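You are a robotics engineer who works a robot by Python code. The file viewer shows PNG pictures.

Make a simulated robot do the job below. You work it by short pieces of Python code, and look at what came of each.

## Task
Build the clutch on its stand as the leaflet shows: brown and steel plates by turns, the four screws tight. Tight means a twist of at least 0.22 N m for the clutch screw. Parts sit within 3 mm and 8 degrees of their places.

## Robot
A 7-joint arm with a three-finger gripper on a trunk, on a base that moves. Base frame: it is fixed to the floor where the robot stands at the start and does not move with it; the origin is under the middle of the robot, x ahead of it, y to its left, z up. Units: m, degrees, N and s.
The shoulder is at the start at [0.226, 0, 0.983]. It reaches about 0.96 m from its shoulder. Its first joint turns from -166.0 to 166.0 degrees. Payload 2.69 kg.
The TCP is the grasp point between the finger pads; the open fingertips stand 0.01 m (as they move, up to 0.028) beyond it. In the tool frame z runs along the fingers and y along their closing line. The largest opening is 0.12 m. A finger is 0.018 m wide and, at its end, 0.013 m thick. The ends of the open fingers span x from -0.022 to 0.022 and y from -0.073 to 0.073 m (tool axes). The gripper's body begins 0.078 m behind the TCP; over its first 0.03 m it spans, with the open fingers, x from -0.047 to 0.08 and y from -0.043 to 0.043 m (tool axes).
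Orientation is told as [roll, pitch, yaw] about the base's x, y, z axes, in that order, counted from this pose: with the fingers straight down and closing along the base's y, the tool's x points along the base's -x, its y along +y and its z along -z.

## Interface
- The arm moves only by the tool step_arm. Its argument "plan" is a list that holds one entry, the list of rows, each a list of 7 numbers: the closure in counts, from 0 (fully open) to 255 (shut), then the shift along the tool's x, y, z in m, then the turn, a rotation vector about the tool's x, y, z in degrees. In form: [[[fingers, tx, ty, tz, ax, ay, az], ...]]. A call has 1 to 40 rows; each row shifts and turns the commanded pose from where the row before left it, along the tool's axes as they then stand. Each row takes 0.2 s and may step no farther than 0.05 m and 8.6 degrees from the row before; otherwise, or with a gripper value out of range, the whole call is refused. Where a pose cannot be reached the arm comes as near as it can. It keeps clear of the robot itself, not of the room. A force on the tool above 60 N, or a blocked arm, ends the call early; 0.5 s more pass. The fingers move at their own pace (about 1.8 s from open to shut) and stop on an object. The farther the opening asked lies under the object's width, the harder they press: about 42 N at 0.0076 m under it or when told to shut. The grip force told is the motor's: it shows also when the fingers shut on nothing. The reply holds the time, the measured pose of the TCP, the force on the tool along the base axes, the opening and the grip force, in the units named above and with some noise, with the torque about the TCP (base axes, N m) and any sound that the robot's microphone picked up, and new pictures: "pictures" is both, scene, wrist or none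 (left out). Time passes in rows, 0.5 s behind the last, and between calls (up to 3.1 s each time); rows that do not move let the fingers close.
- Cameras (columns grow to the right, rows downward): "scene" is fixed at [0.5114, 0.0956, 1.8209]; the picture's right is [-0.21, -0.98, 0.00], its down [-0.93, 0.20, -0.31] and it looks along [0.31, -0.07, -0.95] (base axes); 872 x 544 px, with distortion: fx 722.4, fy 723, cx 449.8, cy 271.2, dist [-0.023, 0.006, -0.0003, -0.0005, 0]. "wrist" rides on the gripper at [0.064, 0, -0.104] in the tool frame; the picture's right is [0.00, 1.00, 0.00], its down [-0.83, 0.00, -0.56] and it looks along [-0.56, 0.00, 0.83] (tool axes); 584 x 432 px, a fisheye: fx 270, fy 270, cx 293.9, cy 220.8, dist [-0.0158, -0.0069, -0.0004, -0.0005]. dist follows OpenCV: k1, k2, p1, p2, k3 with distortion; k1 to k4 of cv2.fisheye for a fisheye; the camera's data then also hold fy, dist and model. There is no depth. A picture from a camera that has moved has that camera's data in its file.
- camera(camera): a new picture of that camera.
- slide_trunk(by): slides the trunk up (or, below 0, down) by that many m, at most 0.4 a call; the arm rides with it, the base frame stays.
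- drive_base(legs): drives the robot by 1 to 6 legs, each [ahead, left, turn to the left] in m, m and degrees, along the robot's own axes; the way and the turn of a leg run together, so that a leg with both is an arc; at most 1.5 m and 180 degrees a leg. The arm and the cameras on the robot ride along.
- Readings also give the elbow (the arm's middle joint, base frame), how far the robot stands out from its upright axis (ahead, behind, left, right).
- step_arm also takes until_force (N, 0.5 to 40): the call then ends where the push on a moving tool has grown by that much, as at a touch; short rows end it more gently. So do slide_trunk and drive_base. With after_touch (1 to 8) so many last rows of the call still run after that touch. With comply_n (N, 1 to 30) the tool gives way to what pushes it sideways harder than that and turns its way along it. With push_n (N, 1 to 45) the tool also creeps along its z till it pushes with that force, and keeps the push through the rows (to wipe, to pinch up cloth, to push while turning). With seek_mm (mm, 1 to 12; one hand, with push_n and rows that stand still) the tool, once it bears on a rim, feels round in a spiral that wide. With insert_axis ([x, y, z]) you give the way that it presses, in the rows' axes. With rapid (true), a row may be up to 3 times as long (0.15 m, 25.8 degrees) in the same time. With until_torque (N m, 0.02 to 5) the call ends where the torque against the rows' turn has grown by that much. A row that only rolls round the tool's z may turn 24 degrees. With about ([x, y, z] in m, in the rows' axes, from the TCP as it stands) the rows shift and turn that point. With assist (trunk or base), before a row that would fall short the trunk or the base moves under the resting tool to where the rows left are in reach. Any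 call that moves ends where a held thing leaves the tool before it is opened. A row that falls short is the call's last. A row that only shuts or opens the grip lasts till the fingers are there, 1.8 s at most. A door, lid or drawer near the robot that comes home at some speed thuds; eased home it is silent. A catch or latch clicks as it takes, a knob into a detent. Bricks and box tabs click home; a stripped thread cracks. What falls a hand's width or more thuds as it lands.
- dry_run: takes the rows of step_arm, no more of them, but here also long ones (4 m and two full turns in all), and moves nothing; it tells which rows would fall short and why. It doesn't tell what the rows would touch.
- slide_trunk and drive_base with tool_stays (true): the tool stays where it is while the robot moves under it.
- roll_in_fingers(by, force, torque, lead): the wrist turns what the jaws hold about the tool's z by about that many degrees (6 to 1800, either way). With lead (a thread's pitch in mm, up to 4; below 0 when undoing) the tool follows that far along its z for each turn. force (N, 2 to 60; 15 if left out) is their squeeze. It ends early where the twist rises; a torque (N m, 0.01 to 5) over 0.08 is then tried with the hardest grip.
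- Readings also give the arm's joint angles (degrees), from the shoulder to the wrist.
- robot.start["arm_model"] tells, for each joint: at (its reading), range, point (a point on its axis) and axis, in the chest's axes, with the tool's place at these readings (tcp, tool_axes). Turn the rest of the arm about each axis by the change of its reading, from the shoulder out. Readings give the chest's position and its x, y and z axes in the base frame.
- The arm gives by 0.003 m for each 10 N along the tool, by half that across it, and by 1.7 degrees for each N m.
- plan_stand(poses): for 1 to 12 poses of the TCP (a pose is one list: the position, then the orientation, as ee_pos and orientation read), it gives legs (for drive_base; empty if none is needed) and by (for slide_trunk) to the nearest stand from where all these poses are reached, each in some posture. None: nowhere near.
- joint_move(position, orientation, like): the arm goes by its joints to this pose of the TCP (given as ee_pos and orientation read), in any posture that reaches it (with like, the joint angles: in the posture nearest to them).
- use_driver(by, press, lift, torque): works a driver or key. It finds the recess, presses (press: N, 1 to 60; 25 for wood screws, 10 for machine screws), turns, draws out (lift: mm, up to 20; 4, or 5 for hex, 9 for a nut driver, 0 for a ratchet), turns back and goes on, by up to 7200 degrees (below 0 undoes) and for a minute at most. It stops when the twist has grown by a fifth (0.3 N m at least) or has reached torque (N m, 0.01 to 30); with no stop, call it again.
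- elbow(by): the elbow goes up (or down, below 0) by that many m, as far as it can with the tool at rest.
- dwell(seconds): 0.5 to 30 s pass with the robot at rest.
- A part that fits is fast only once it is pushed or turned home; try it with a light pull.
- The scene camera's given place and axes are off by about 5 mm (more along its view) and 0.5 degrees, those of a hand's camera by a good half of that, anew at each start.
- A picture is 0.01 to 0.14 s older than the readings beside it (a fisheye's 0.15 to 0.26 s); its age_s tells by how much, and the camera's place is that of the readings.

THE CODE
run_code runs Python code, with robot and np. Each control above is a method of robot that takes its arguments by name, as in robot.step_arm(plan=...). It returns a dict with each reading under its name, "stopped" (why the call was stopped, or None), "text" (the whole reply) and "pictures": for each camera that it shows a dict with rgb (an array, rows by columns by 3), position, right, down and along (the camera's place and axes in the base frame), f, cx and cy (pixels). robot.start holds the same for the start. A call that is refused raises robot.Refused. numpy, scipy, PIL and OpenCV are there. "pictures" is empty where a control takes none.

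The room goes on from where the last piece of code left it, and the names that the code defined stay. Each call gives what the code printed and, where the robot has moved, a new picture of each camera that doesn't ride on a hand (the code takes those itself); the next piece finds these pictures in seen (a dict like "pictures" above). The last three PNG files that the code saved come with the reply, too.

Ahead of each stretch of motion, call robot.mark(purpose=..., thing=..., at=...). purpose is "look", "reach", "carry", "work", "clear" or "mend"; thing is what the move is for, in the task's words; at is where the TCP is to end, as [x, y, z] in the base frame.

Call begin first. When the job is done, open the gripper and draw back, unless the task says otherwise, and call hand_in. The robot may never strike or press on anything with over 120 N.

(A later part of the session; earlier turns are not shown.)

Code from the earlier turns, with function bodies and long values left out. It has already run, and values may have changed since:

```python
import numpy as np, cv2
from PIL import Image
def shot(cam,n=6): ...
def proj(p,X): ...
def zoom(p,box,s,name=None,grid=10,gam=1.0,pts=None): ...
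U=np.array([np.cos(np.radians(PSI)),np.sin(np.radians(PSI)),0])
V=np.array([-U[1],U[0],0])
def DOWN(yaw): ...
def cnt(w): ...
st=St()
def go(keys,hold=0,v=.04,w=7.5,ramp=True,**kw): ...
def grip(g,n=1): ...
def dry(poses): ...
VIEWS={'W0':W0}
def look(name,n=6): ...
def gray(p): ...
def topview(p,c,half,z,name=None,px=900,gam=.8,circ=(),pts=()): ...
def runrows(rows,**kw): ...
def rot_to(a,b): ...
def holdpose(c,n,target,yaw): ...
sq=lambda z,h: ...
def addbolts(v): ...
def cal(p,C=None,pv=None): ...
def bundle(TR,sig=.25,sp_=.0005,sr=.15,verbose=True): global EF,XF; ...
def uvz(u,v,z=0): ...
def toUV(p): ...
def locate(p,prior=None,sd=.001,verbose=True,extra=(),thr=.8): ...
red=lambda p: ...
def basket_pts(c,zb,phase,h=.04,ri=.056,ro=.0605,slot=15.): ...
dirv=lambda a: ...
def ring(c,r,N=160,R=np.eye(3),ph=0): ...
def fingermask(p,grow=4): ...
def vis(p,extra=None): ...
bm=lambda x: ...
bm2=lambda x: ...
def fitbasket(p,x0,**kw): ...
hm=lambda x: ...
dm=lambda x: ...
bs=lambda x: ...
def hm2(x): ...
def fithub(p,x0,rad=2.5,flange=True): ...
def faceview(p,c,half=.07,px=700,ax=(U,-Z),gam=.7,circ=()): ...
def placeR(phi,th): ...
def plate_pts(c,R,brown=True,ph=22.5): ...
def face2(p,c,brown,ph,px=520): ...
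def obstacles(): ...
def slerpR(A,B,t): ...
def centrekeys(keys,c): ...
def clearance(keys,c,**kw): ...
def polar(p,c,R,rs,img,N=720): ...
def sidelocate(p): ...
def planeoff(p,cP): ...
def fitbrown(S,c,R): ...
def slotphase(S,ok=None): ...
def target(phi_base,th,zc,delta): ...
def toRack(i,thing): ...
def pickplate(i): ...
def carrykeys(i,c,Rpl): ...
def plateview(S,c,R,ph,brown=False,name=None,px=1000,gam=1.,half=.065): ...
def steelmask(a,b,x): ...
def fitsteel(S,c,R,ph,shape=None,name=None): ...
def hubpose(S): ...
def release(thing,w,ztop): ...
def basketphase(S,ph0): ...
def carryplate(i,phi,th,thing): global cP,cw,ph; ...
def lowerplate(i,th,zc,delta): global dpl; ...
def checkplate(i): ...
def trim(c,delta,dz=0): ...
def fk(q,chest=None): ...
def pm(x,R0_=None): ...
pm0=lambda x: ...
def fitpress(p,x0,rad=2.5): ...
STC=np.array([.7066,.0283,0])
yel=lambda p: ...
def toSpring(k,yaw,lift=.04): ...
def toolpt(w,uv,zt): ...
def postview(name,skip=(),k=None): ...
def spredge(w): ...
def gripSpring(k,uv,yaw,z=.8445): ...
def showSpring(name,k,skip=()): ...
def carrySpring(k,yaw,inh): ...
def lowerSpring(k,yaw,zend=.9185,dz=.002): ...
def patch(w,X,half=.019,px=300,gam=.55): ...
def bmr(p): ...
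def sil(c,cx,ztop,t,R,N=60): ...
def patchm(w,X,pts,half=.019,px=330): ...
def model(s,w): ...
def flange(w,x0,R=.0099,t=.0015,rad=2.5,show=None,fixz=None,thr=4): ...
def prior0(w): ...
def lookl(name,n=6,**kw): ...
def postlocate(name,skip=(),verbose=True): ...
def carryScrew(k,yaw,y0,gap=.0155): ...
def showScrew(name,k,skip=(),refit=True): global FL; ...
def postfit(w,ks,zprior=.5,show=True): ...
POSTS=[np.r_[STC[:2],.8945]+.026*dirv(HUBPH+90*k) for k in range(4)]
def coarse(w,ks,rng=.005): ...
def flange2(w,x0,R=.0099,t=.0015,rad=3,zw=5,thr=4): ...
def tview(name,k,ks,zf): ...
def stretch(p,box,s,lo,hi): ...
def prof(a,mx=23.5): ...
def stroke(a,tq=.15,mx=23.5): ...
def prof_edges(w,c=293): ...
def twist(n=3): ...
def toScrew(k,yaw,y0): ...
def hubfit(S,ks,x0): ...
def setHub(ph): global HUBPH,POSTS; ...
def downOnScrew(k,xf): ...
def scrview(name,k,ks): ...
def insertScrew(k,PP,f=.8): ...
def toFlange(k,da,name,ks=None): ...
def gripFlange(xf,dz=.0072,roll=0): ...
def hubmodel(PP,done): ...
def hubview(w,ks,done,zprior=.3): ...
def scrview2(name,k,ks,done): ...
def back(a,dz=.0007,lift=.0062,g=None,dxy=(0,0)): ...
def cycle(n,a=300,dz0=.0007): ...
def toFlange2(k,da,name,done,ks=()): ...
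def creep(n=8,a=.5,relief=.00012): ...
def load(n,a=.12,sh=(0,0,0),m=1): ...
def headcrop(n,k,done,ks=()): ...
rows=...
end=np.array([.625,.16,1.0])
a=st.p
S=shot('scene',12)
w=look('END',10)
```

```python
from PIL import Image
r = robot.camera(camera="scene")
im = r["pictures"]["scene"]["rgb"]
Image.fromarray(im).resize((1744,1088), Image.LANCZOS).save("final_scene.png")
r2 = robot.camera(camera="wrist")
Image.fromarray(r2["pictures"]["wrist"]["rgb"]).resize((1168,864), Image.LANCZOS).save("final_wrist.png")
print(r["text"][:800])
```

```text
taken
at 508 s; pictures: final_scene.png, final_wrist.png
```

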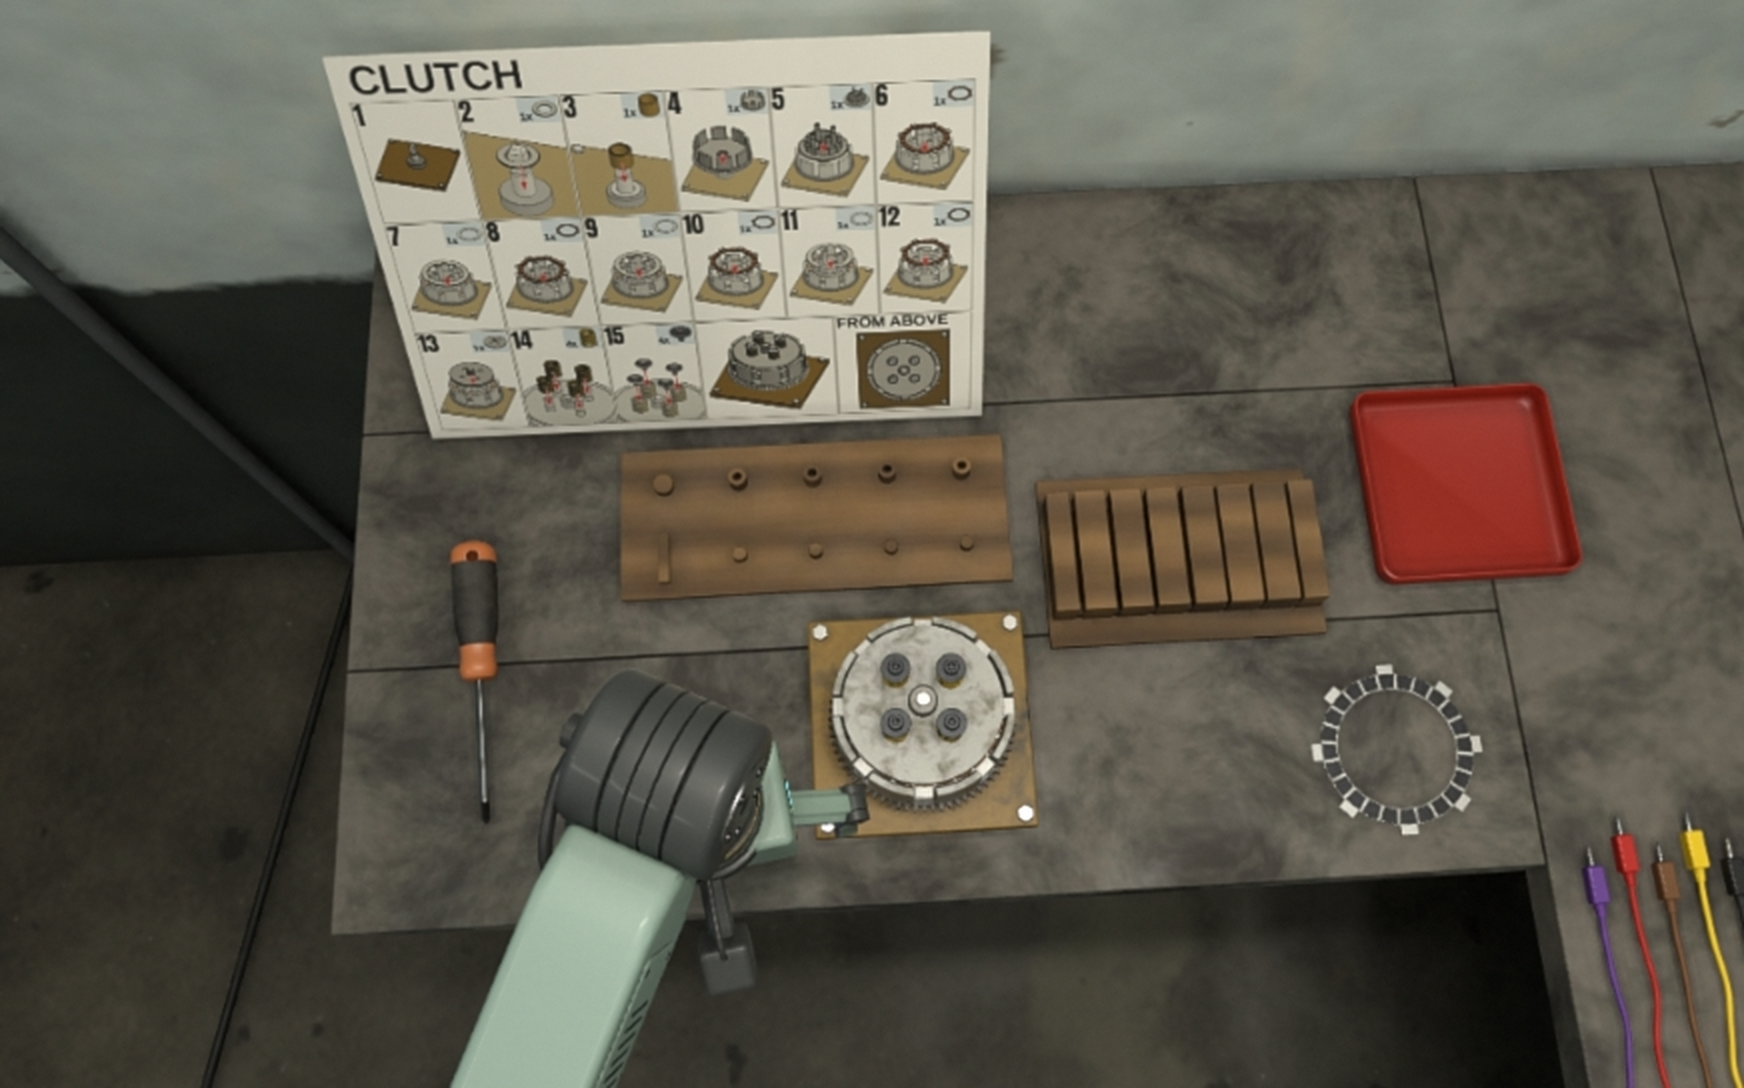

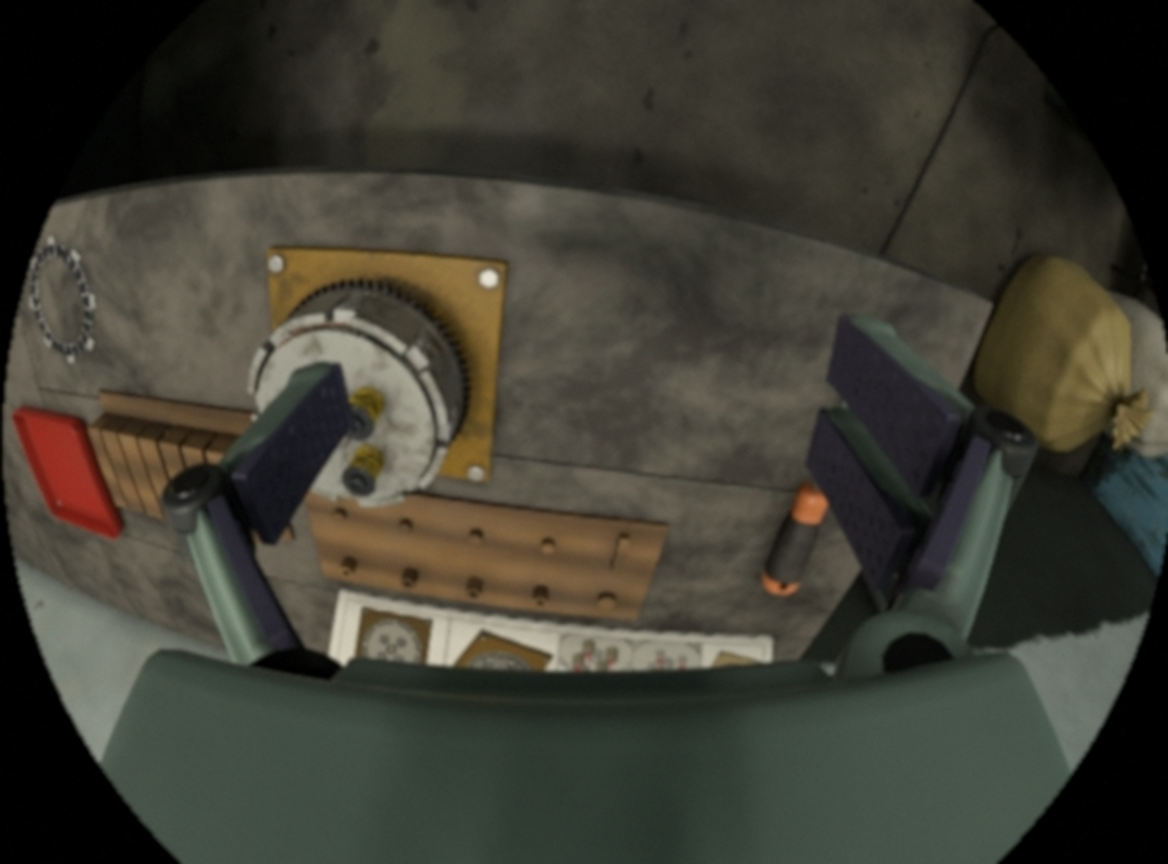

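Request:
hand_in()

```text
Handed in.
```

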